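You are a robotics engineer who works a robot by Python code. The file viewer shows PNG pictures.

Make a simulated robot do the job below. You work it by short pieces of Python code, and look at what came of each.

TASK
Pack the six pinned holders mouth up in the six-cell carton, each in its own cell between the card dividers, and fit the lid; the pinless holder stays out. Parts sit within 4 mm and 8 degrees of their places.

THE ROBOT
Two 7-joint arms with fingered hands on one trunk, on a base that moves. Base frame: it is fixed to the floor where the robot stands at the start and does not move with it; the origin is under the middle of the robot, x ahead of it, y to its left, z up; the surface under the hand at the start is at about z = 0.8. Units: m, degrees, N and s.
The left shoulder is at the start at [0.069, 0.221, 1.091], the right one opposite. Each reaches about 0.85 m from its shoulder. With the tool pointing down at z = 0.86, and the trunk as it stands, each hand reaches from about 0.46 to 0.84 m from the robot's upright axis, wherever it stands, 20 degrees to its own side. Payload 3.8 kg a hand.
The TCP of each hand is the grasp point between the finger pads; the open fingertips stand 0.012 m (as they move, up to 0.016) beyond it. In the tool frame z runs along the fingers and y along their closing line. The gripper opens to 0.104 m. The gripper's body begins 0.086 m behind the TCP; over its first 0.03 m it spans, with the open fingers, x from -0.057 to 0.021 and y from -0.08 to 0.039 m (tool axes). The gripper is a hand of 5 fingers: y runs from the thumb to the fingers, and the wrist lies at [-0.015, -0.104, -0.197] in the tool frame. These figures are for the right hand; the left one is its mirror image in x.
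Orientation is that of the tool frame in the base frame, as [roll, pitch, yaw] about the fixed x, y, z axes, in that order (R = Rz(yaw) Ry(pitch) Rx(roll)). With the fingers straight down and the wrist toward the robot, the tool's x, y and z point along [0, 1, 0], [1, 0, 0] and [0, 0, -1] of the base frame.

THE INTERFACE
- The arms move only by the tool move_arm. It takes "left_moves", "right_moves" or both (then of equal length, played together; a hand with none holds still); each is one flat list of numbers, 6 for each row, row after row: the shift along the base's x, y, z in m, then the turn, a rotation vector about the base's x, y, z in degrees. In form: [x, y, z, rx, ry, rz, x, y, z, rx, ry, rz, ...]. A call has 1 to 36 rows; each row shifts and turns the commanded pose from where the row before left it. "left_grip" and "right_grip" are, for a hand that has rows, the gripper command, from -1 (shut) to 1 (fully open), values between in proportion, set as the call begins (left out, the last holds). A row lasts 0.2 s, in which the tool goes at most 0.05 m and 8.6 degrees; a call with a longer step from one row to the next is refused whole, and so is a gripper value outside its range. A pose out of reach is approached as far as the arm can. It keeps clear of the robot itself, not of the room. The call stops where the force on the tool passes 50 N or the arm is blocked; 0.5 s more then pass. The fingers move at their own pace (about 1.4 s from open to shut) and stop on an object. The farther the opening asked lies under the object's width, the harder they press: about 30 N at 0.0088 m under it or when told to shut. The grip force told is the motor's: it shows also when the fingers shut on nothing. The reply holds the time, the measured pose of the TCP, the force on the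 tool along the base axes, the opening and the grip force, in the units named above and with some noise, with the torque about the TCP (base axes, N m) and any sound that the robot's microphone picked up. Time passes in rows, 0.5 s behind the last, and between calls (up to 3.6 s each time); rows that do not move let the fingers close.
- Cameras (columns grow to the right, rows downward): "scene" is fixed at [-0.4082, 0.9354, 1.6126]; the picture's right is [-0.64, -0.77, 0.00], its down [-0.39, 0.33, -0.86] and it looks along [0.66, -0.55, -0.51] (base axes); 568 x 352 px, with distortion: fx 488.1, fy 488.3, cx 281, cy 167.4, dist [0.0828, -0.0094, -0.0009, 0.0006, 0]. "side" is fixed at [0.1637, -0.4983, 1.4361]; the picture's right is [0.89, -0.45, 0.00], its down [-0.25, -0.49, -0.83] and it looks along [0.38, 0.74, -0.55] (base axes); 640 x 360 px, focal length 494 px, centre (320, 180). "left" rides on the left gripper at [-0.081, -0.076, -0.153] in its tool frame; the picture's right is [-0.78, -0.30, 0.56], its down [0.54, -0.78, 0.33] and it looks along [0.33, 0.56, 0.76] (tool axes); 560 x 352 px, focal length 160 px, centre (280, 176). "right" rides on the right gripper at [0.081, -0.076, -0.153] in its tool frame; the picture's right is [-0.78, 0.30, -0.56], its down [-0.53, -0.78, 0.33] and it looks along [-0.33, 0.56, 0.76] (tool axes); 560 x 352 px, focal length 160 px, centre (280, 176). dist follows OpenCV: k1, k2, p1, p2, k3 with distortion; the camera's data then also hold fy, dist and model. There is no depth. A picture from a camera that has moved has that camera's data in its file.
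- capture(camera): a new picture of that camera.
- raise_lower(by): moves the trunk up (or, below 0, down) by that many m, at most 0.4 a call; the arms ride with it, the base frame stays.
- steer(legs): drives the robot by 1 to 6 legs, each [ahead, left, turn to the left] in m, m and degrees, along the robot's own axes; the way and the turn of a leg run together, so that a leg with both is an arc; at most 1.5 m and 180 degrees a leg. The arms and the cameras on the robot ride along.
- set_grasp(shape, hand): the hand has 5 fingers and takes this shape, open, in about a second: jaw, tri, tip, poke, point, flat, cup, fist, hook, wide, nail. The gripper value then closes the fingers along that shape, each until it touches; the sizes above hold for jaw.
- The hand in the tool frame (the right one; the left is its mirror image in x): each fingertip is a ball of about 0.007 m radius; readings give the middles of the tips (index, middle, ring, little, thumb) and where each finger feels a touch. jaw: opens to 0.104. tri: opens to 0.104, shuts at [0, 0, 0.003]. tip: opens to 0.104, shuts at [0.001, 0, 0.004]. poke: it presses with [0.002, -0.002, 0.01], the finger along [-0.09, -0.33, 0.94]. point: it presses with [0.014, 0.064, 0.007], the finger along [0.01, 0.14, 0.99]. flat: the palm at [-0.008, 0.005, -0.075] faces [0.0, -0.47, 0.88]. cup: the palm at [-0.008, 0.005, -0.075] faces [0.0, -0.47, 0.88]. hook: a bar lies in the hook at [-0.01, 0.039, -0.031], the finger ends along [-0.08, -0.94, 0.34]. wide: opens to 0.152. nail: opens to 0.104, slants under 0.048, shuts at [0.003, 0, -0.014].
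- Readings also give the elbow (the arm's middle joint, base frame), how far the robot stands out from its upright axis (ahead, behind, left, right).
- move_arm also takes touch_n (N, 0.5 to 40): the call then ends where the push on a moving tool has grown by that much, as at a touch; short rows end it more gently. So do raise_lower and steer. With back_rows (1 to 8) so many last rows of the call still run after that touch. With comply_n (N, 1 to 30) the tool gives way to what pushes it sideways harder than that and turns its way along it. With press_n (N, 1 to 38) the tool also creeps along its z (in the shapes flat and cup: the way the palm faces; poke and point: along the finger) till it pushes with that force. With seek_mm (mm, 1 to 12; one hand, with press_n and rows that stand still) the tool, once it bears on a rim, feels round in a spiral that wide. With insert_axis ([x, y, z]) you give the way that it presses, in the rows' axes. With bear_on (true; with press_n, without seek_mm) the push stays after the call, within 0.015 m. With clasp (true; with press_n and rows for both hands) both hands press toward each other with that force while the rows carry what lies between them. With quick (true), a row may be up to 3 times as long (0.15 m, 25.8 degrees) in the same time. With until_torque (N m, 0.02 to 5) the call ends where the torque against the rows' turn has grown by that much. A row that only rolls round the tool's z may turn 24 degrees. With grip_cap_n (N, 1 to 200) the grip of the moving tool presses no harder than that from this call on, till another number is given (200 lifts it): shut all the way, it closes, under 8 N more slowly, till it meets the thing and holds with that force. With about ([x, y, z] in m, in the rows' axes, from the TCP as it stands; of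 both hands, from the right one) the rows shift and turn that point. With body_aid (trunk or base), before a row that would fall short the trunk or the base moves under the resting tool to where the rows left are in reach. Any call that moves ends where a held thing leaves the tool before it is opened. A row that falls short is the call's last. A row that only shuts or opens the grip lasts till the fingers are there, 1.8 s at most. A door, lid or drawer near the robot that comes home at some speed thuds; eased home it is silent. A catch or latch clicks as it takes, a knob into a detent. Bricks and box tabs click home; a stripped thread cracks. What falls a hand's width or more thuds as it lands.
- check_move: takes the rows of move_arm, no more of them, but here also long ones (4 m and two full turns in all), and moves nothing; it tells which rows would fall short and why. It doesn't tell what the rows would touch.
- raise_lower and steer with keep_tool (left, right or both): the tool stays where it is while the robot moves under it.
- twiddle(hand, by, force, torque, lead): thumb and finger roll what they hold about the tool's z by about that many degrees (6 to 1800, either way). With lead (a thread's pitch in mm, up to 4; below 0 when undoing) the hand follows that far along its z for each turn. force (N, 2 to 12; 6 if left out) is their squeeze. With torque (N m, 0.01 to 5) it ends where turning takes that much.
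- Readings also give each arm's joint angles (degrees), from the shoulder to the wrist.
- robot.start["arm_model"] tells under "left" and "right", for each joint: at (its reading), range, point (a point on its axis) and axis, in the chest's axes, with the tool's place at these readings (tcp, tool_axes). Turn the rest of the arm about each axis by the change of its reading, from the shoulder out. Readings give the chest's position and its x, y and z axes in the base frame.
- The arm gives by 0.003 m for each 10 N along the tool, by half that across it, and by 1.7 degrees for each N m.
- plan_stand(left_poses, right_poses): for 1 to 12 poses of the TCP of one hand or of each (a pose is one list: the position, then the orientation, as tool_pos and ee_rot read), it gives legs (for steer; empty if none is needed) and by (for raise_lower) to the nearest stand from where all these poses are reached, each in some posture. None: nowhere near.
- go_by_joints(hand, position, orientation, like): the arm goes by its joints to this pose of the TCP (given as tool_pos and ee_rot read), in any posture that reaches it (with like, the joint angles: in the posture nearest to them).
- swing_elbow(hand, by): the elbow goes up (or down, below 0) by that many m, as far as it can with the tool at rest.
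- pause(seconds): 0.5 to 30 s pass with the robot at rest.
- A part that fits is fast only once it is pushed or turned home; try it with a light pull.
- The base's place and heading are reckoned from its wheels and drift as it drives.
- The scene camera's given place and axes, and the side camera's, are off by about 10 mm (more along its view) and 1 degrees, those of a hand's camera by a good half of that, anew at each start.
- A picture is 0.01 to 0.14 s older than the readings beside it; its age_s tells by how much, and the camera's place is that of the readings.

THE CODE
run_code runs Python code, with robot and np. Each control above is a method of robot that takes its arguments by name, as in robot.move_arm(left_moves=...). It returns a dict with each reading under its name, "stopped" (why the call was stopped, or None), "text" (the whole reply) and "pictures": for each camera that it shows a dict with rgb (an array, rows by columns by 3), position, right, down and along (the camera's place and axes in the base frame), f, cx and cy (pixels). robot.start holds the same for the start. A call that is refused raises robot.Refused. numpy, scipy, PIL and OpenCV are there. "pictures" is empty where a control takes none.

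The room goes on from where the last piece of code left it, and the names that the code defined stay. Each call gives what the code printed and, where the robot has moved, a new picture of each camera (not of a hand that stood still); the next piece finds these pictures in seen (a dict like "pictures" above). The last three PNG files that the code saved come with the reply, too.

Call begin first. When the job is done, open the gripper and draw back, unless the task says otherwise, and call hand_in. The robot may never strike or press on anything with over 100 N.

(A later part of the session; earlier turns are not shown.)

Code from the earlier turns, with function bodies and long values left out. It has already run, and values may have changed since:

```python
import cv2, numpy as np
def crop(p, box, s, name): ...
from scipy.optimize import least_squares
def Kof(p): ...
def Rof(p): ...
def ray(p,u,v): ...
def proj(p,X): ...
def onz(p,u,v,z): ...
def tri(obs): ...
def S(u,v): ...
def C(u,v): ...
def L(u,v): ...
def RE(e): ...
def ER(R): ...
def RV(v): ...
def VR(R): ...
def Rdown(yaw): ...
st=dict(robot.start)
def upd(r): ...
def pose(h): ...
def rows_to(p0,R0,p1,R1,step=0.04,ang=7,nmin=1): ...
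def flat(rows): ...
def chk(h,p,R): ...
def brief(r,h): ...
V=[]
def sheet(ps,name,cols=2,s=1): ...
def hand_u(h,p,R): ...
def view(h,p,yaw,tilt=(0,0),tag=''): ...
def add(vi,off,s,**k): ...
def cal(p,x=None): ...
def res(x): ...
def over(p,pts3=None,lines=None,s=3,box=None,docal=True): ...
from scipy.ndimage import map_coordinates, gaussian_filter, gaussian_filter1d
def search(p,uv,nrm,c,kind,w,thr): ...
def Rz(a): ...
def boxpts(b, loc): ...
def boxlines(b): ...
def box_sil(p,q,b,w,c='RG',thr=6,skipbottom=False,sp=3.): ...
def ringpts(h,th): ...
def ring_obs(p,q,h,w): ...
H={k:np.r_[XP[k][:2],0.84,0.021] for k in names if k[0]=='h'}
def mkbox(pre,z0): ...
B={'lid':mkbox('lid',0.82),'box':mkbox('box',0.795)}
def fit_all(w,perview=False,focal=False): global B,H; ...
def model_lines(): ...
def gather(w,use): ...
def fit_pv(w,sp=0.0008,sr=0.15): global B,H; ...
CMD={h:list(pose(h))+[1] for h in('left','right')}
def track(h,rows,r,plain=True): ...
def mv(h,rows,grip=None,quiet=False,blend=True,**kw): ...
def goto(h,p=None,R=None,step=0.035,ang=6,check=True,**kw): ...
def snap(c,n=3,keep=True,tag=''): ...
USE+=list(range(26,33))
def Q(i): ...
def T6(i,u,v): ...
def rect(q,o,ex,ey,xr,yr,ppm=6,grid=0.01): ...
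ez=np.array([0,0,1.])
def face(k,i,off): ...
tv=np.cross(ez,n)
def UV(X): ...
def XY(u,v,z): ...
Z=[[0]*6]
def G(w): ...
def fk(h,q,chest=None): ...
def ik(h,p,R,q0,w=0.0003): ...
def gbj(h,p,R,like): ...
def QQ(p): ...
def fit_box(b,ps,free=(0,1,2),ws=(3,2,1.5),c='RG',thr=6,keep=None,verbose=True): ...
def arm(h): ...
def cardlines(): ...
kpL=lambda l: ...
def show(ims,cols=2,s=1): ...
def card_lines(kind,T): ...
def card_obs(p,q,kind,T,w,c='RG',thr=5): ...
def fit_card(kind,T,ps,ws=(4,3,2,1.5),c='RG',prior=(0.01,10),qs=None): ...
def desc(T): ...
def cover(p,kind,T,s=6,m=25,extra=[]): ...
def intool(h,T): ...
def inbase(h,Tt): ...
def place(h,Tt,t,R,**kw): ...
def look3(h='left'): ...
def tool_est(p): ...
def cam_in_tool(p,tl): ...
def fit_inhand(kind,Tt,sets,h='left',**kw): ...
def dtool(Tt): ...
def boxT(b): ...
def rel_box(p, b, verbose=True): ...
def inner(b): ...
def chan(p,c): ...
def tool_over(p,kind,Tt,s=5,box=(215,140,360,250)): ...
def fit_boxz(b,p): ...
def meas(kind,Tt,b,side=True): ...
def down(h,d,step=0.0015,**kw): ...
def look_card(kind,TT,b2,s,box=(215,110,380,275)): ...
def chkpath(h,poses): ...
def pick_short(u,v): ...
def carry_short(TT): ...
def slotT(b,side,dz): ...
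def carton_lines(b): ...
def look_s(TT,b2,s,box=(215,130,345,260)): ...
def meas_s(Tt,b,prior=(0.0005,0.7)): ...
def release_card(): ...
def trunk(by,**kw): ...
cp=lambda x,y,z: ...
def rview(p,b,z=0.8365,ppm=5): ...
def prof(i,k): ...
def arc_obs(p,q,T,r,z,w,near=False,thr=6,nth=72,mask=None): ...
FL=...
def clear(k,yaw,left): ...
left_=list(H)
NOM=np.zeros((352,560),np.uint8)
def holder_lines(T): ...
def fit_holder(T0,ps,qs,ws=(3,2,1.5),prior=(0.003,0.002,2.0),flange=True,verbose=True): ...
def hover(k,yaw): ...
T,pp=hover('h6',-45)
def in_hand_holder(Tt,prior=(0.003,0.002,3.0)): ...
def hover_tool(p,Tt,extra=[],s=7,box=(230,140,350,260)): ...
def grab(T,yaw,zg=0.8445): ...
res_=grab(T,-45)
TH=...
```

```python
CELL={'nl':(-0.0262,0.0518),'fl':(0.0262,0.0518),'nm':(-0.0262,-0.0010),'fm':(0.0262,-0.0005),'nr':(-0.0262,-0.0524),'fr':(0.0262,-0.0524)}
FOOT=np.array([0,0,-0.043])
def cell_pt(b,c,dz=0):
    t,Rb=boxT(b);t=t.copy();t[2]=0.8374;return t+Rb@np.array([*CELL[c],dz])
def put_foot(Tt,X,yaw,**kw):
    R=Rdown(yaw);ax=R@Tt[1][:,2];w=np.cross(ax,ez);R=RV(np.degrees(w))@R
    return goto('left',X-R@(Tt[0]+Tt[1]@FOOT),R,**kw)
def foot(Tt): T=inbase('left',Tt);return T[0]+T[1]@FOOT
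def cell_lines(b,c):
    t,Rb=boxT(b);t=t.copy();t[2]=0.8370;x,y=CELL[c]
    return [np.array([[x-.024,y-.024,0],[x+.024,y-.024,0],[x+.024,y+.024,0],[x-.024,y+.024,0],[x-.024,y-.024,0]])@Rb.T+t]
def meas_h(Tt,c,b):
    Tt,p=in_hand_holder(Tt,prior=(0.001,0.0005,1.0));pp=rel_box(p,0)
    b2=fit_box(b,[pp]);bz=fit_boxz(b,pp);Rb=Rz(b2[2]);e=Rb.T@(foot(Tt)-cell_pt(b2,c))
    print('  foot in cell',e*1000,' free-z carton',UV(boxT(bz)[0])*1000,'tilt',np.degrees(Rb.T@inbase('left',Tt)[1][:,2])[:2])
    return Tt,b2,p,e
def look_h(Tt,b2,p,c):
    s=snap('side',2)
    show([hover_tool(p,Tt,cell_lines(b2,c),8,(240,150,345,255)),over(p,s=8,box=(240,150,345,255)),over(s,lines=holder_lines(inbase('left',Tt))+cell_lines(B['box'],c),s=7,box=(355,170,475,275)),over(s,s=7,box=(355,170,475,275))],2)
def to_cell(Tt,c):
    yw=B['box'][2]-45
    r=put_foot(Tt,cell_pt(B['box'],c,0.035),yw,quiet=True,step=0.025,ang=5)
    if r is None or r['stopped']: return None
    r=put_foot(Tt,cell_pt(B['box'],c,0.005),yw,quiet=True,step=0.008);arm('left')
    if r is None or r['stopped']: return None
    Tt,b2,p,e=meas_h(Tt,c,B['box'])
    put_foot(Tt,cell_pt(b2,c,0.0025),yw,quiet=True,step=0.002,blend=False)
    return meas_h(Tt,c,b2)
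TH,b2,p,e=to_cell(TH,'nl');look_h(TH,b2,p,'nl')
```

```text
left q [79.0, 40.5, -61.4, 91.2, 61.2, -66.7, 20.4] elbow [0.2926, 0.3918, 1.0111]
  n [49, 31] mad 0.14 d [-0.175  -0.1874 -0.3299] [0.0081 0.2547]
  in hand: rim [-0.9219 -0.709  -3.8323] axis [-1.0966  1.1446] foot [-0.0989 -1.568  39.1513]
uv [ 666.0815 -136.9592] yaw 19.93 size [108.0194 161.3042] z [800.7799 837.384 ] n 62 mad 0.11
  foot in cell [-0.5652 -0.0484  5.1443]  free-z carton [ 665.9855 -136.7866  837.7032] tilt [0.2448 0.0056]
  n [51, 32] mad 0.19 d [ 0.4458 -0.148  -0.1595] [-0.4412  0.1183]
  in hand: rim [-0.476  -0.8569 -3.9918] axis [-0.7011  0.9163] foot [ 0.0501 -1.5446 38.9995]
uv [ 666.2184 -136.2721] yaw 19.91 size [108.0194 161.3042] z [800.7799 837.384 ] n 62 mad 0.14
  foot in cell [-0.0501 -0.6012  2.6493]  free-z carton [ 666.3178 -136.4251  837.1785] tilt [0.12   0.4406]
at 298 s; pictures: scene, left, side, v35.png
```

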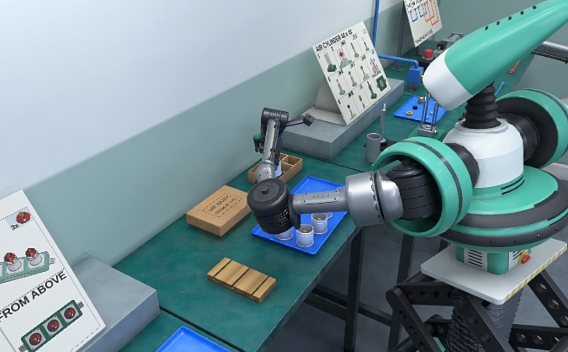

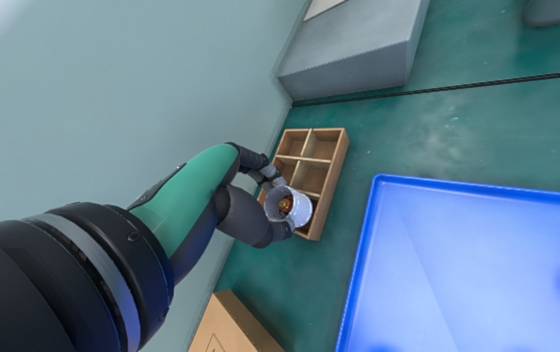

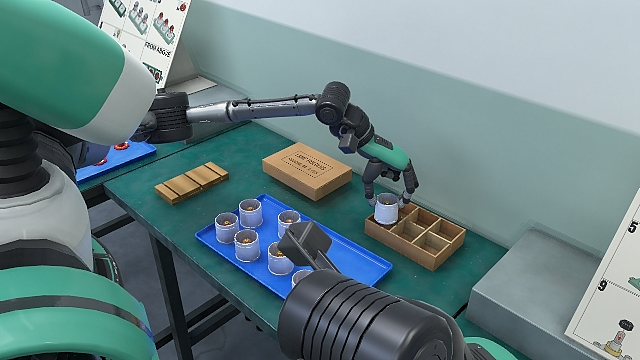

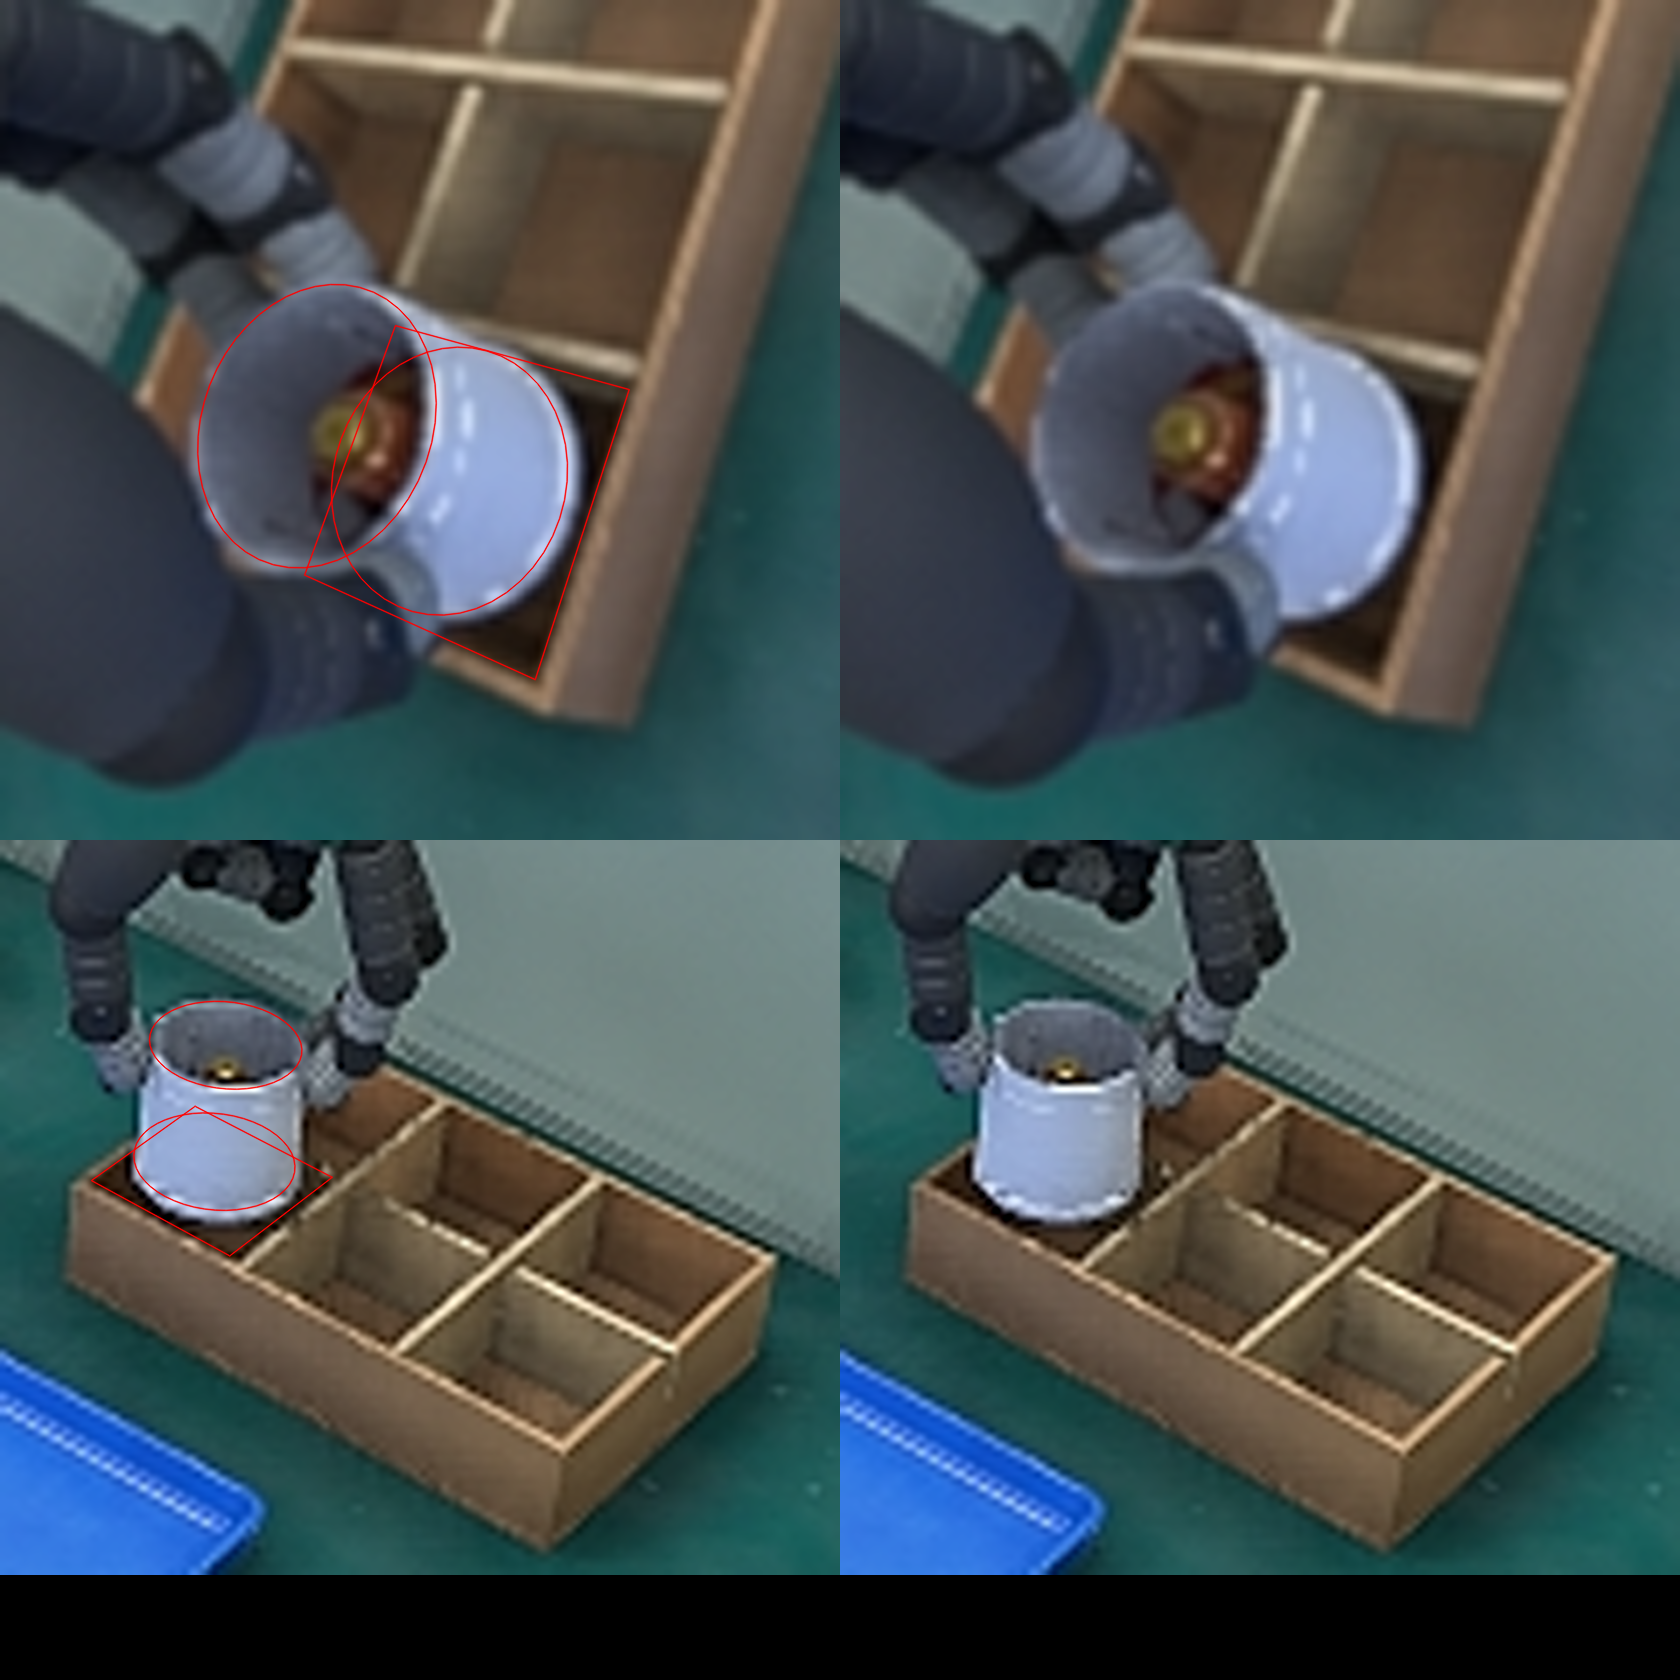

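```python
mv('left',[[*(tv*0.0003),0,0,0]],quiet=True,blend=False)
r=down('left',0.010,step=0.001,touch_n=2)
TH,b2,p,e=meas_h(TH,'nl',b2);look_h(TH,b2,p,'nl')
```

```text
left t=301.1 pos=[0.6338, 0.1228, 0.8693] rot=[178.9, 1.3, 64.5] F=[-1.3, 0.1, -0.5] T=[0.02, 0.03, -0.01] w=0.0359 gf=10.2 | left_touch: [[-0.0073, 0.0209, 0.005], [0.0059, 0.0212, 0.0035], -, -, [-0.0005, -0.0217, 0.003]] | left joints allow a turn about the tool's z of: [90.0, -130.0]
  n [53, 27] mad 0.15 d [-0.254  -0.0189  0.3353] [-0.8743 -0.1281]
  in hand: rim [-0.73   -0.8758 -3.6565] axis [-0.1735  0.2076] foot [-0.5998 -1.0316 39.343 ]
uv [ 665.8884 -135.5545] yaw 19.85 size [108.0194 161.3042] z [800.7799 837.384 ] n 65 mad 0.11
  foot in cell [ 0.1215 -1.8828 -7.6714]  free-z carton [ 666.2628 -136.1953  836.5607] tilt [-0.006   1.3152]
at 301 s; pictures: scene, left, side, v36.png
```

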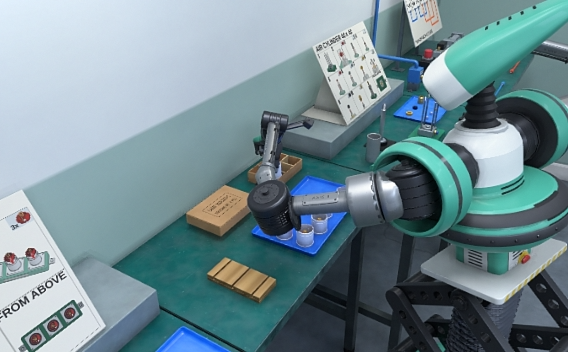

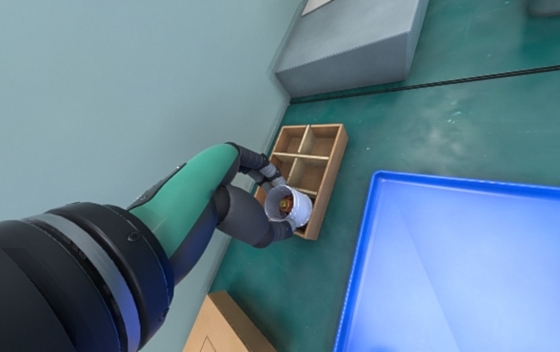

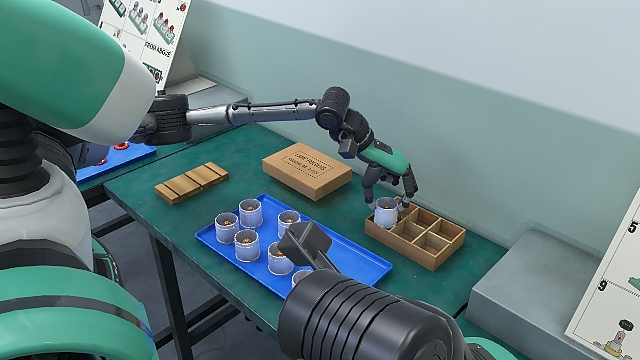

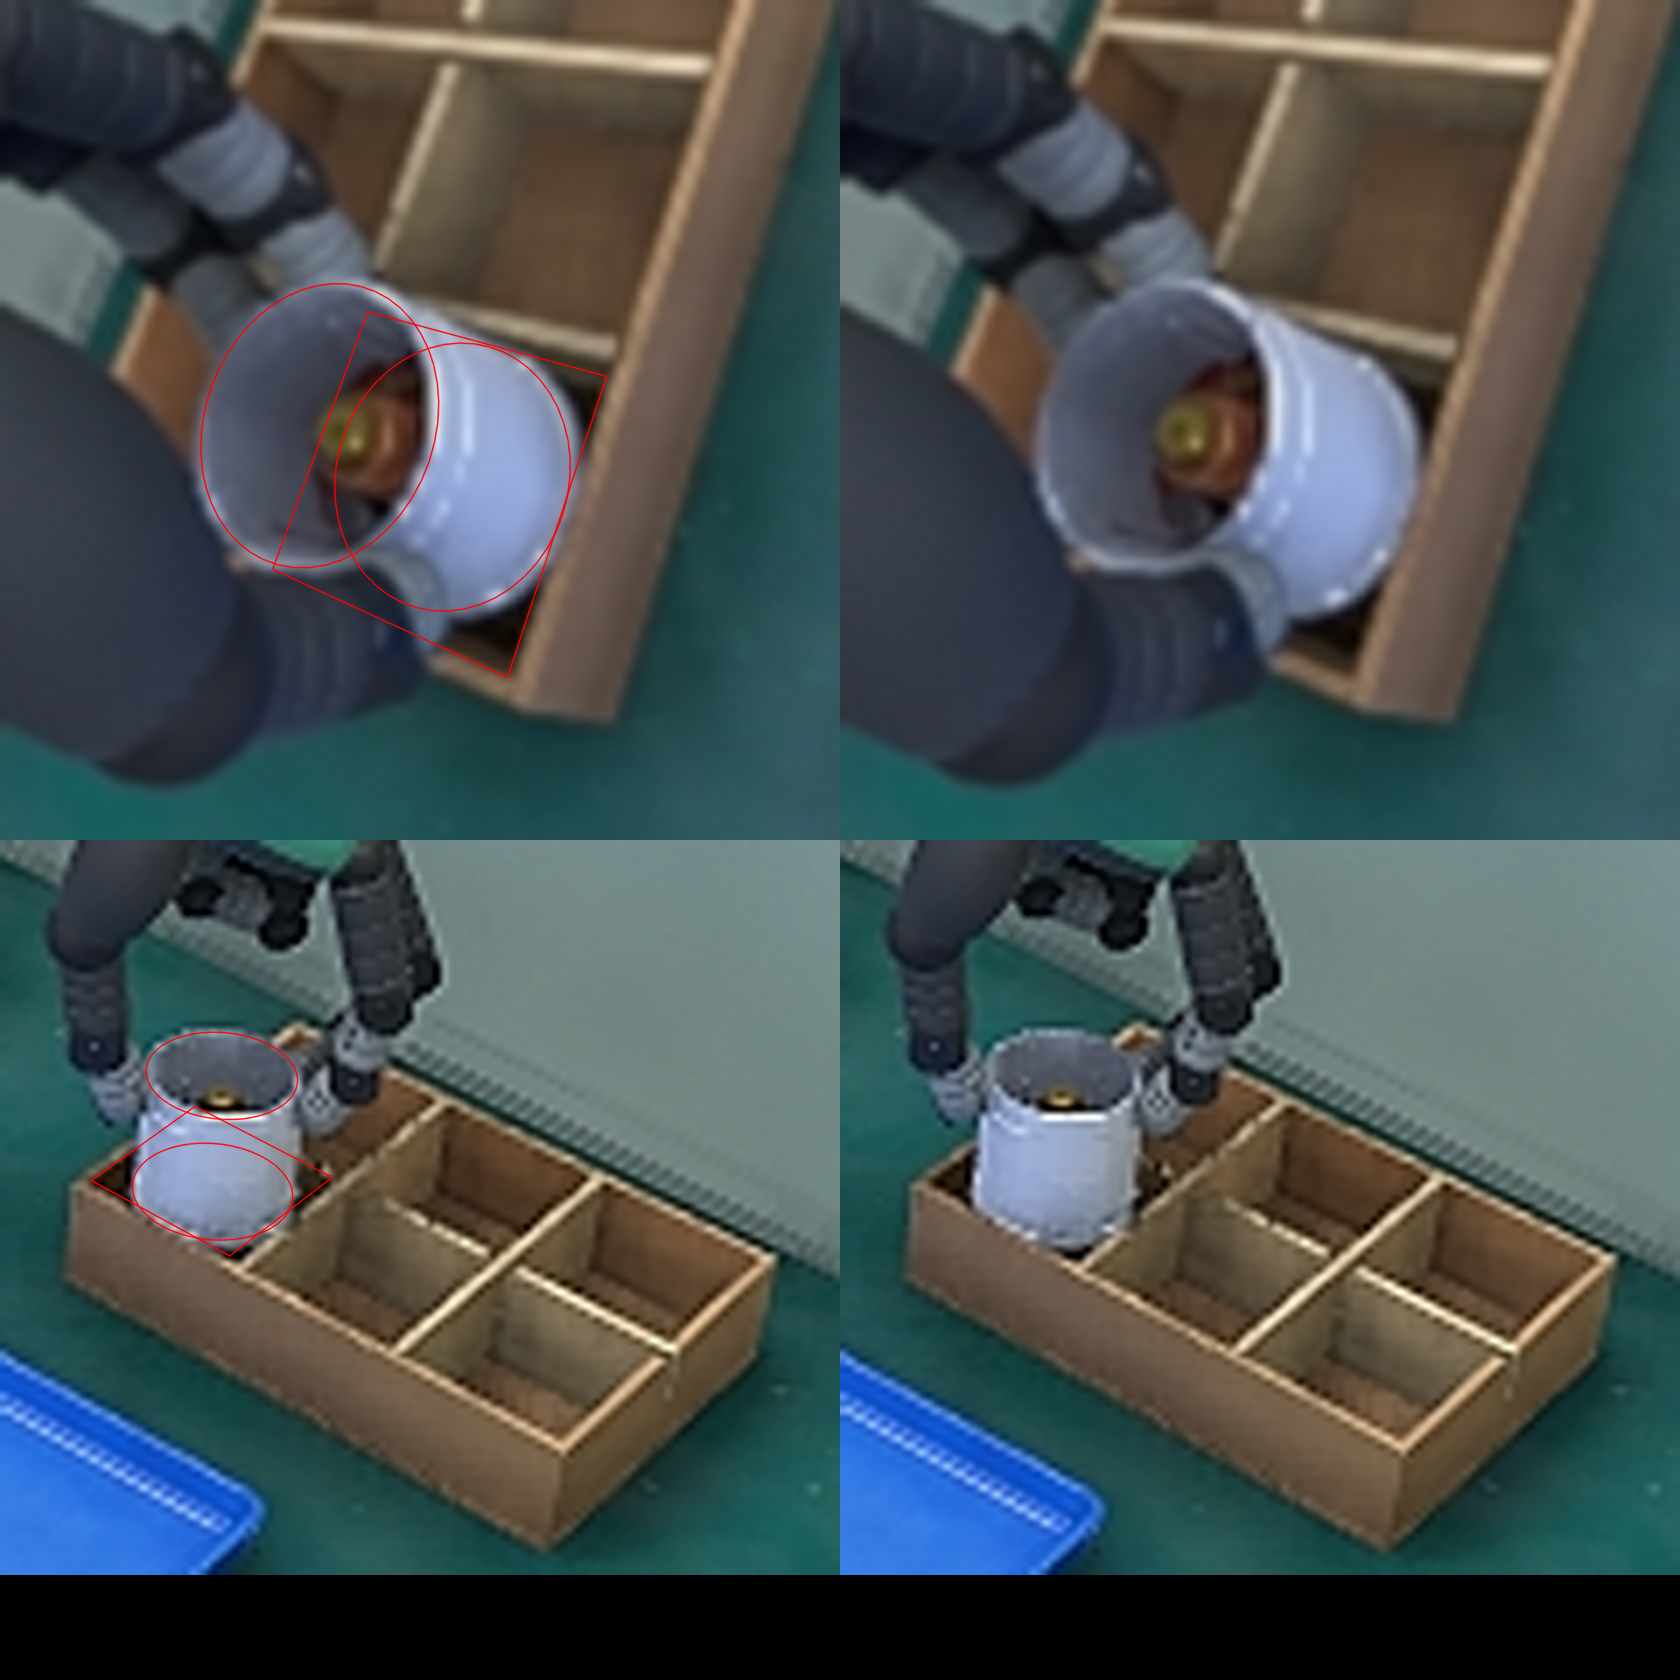

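```python
r=down('left',0.028,step=0.0012,touch_n=2.5)
print('foot z',foot(TH)[2])
TH,b2,p,e=meas_h(TH,'nl',b2);look_h(TH,b2,p,'nl')
```

```text
left t=305.7 pos=[0.6331, 0.1221, 0.8479] rot=[178.9, 1.3, 64.5] F=[0.1, 0.4, 1.8] T=[0.03, -0.05, 0.01] w=0.0355 gf=9.7 STOP=stopped in row 21 (left hand): the force on the tool changed by as much as was asked; the commanded pose now lies on the row's line, as far along as the tool got | left_touch: [[-0.0063, 0.0208, 0.0041], [0.0077, 0.0223, 0.007], -, -, [-0.0006, -0.0216, 0.0025]] | left joints allow a turn about the tool's z of: [90.0, -130.0] | stopped in row 21 (left hand): the force on the tool changed by as much as was asked; the commanded pose now lies on the row's line, as far along as the tool got
foot z 0.8085681353144337
  n [54, 2] mad 0.17 d [ 0.0517 -0.095   0.1252] [-0.7777  0.4327]
  in hand: rim [-0.6784 -0.9709 -3.5312] axis [ 0.6823 -0.0364] foot [-1.1904 -0.9435 39.4657]
uv [ 665.3662 -136.6884] yaw 19.73 size [108.0194 161.3042] z [800.7799 837.384 ] n 65 mad 0.09
  foot in cell [ -0.8031  -2.1503 -28.9394]  free-z carton [ 665.4518 -136.8079  837.2278] tilt [0.6065 2.2023]
at 306 s; pictures: scene, left, side, v37.png
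```

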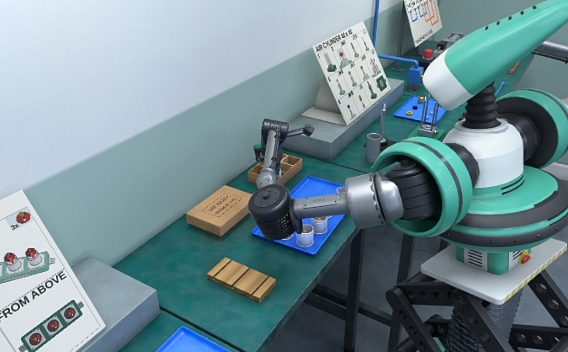

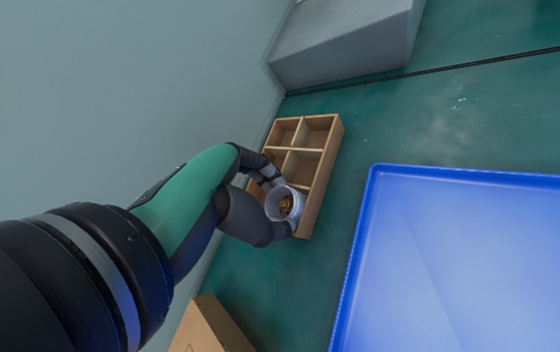

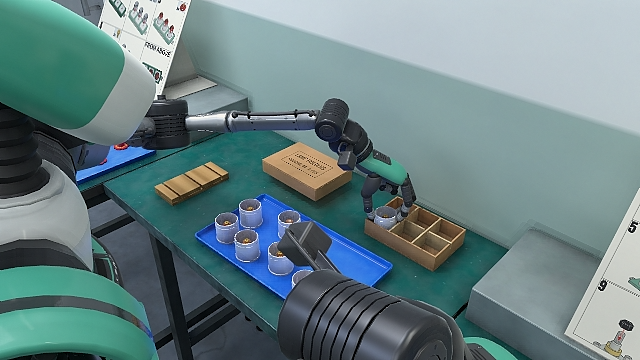

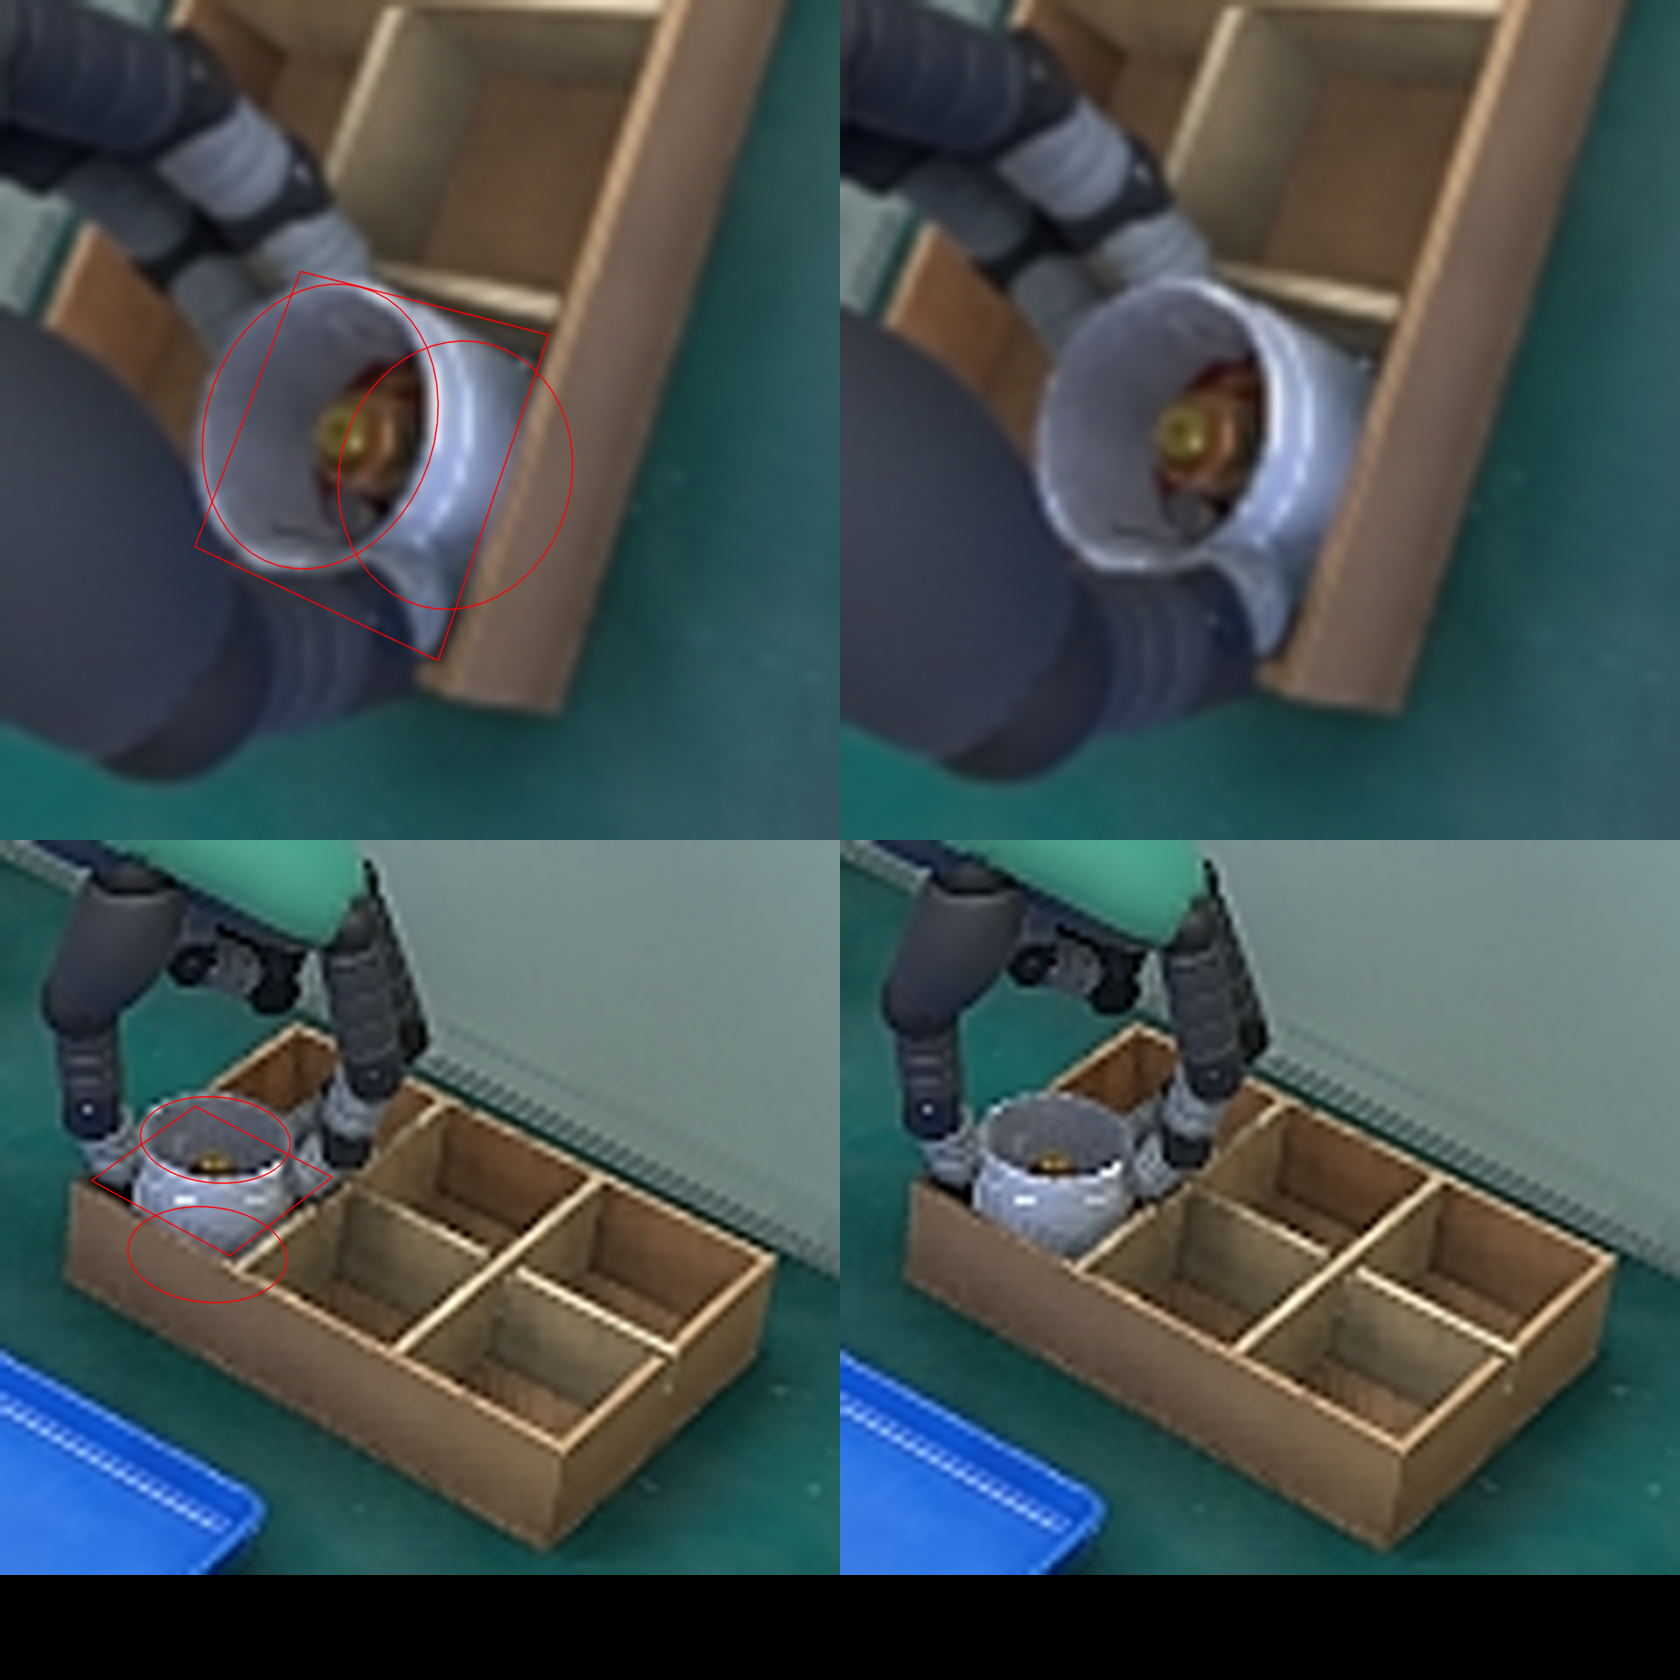

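```python
def let_go():
    mv('left',[[0,0,0.001,0,0,0]],quiet=True,blend=False)
    r=mv('left',Z,grip=G(0.049))
    r=down('left',-0.016,step=0.004,quiet=True,touch_n=3)
    goto('left',CMD['left'][0]+[0,0,0.04],step=0.02,quiet=True)
PLACED=[]
def survey(goview=True):
    if goview: goto('left',XY(0.665,-0.075,0.915),Rdown(0),quiet=True)
    ps=[snap('left',2),snap('side',2)]
    B['box']=fit_box(B['box'],ps)
    out=[]
    for c in PLACED:
        T=fit_holder((cell_pt(B['box'],c,0.0105),np.eye(3)),ps,[QQ(p) for p in ps],prior=(0.003,0.003,1.0),flange=False,verbose=False,ws=(3.5,2,1.5))
        t,Rb=boxT(B['box']);print('  ',c,'rim in carton',Rb.T@(T[0]-t)*1000,'tilt',np.degrees(T[1][:2,2]));out+=holder_lines(T)[:1]
    show([rview(ps[0],B['box']),over(ps[1],lines=out,s=7,box=(350,170,480,275))],2)
    return ps
let_go();PLACED.append('nl');ps=survey()
```

```text
left t=307.6 pos=[0.6309, 0.122, 0.8492] rot=[179.0, 1.3, 64.4] F=[0.3, -0.6, 0.2] T=[0.0, 0.03, 0.0] w=0.0489 gf=0.1 meanF=[0.02, -0.08, -0.21] | left_touch: [-, -, -, -, [-0.0041, -0.0365, 0.0115]] | left joints allow a turn about the tool's z of: [90.0, -130.0]
uv [ 666.1056 -135.8174] yaw 21.19 size [108.0194 161.3042] z [800.7799 837.384 ] n 197 mad 0.48
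   nl rim in carton [-25.1464  51.4394   7.728 ] tilt [-1.0032 -0.1875]
at 311 s; pictures: scene, left, side, v38.png
```

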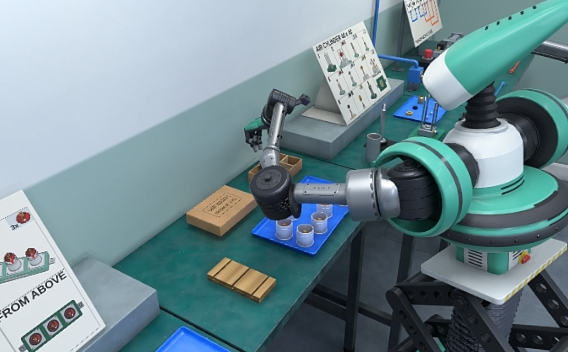

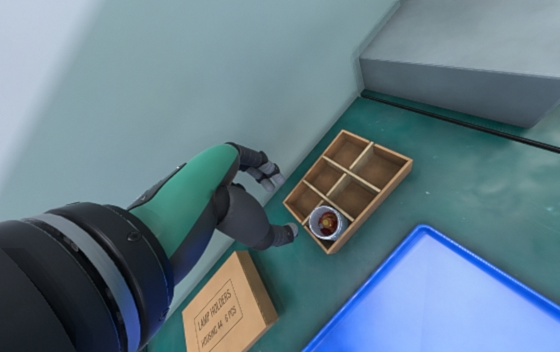

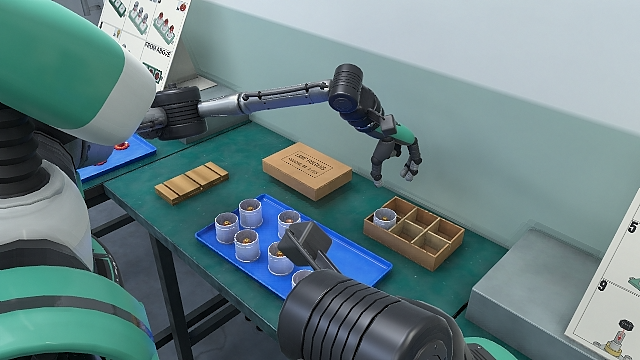

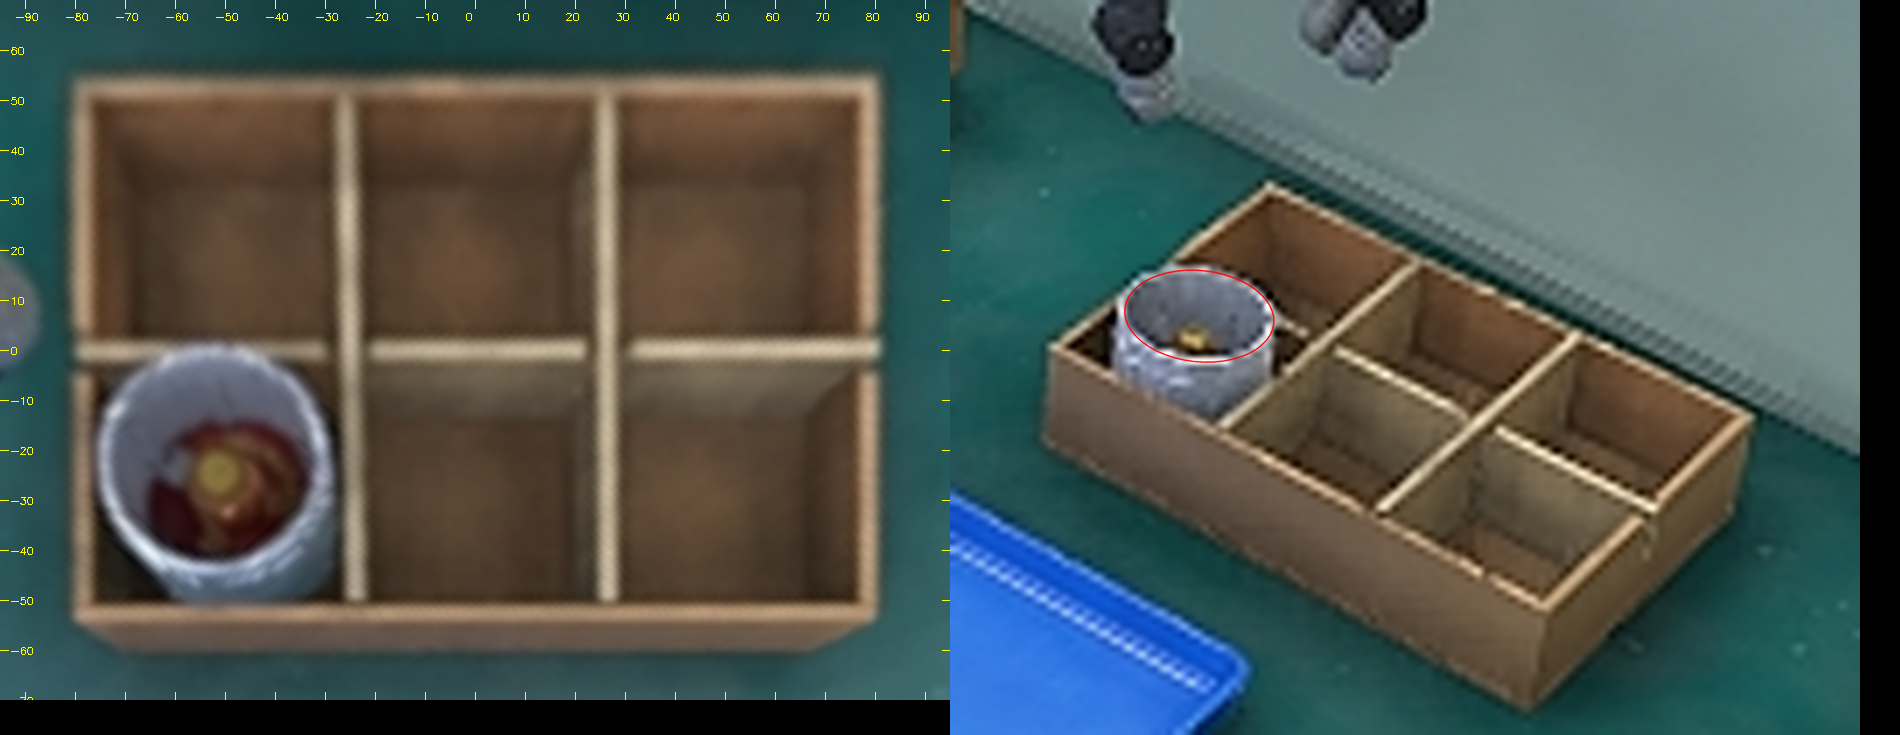

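```python
def fetch(k,yaw,c):
    global TH,b2,p,e
    mv('left',Z,grip=G(0.056),quiet=True)
    goto('left',XY(0.56,UV(H[k][:3])[1]*0.5-0.03,0.925),Rdown((yaw-10)/2),quiet=True)
    h_=hover(k,yaw)
    if h_ is None: return False
    T,pp=h_
    if np.linalg.norm(T[0]-H[k][:3])>0.004: print('holder not where expected');show([over(pp,lines=holder_lines(T),s=7,box=(230,140,350,260))]);return False
    g=grab(T,yaw,0.8458)
    if g is None: return False
    TH=g[0]
    if st['left_grip_width']<0.03: print('no hold');return False
    goto('left',XY(0.57,UV(H[k][:3])[1]*0.5-0.05,0.925),Rdown((yaw-25)/2),quiet=True,step=0.025,ang=5)
    o=to_cell(TH,c)
    if o is None: return False
    TH,b2,p,e=o;look_h(TH,b2,p,c);return True
fetch('h7',-45,'fl')
```

```text
left q [71.5, 49.4, -64.4, 133.4, 56.6, -73.0, 33.7] elbow [0.2551, 0.4222, 0.9952]
  n [63, 34] mad 0.15 d [ 0.1707  0.3299 -0.4966] [ 0.     -0.0009]
left t=320.0 pos=[0.4147, 0.0363, 0.845] rot=[-180.0, -0.1, 45.3] F=[1.1, -0.4, -0.2] T=[0.02, 0.0, 0.02] w=0.0389 gf=6.8 meanF=[0.36, 0.09, -0.16] | left_touch: [[-0.0082, 0.0213, 0.0044], [0.0075, 0.0198, 0.0038], -, -, [-0.0005, -0.0208, 0.003]] | left joints allow a turn about the tool's z of: [210.0, -120.0]
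  n [52, 31] mad 0.11 d [-0.7458 -1.9203 -0.7611] [ 0.3486 -0.4356]
  in hand: rim [-0.7458 -1.3203 -2.014 ] axis [-0.5545 -0.0616] foot [-0.3297 -1.2741 40.984 ]
left t=322.5 pos=[0.416, 0.0356, 0.915] rot=[180.0, 0.0, 44.6] F=[0.7, -0.1, -0.8] T=[0.05, 0.0, 0.0] w=0.0368 gf=9.8 | left_touch: [[-0.0079, 0.02, 0.0042], [0.0076, 0.0196, 0.0046], -, -, [-0.0007, -0.022, 0.0029]] | left joints allow a turn about the tool's z of: [200.0, -130.0]
  n [59, 30] mad 0.15 d [-0.8156 -0.0134 -1.351 ] [ 1.4234 -1.3295]
  in hand: rim [-1.5614 -1.3337 -3.365 ] axis [-2.5003  0.0049] foot [ 0.3151 -1.3374 39.594 ]
    left q [82.1, 34.3, -60.3, 75.1, 64.5, -66.0, 11.7] elbow [0.3126, 0.3618, 1.0172]
  n [52, 31] mad 0.16 d [0.1525 0.302  0.7487] [0.1374 0.2559]
  in hand: rim [-1.4089 -1.0317 -2.6163] axis [-2.4166  0.283 ] foot [ 0.4047 -1.2441 40.345 ]
uv [ 664.629  -135.7428] yaw 20.75 size [108.0194 161.3042] z [800.7799 837.384 ] n 97 mad 0.25
  foot in cell [1.1344 0.1602 4.238 ]  free-z carton [ 664.5251 -135.5415  838.1817] tilt [ 0.2835 -0.1627]
  n [53, 31] mad 0.17 d [ 0.0331 -0.0074  0.0748] [-0.0008  0.041 ]
  in hand: rim [-1.3758 -1.039  -2.5414] axis [-2.3871  0.3114] foot [ 0.4157 -1.2728 40.4206]
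uv [ 664.5577 -135.6328] yaw 20.85 size [108.0194 161.3042] z [800.7799 837.384 ] n 96 mad 0.20
  foot in cell [ 0.1433 -0.1333  2.4238]  free-z carton [ 664.5668 -135.6307  837.3503] tilt [0.0405 0.0004]
at 328 s; pictures: scene, left, side, v39.png
```

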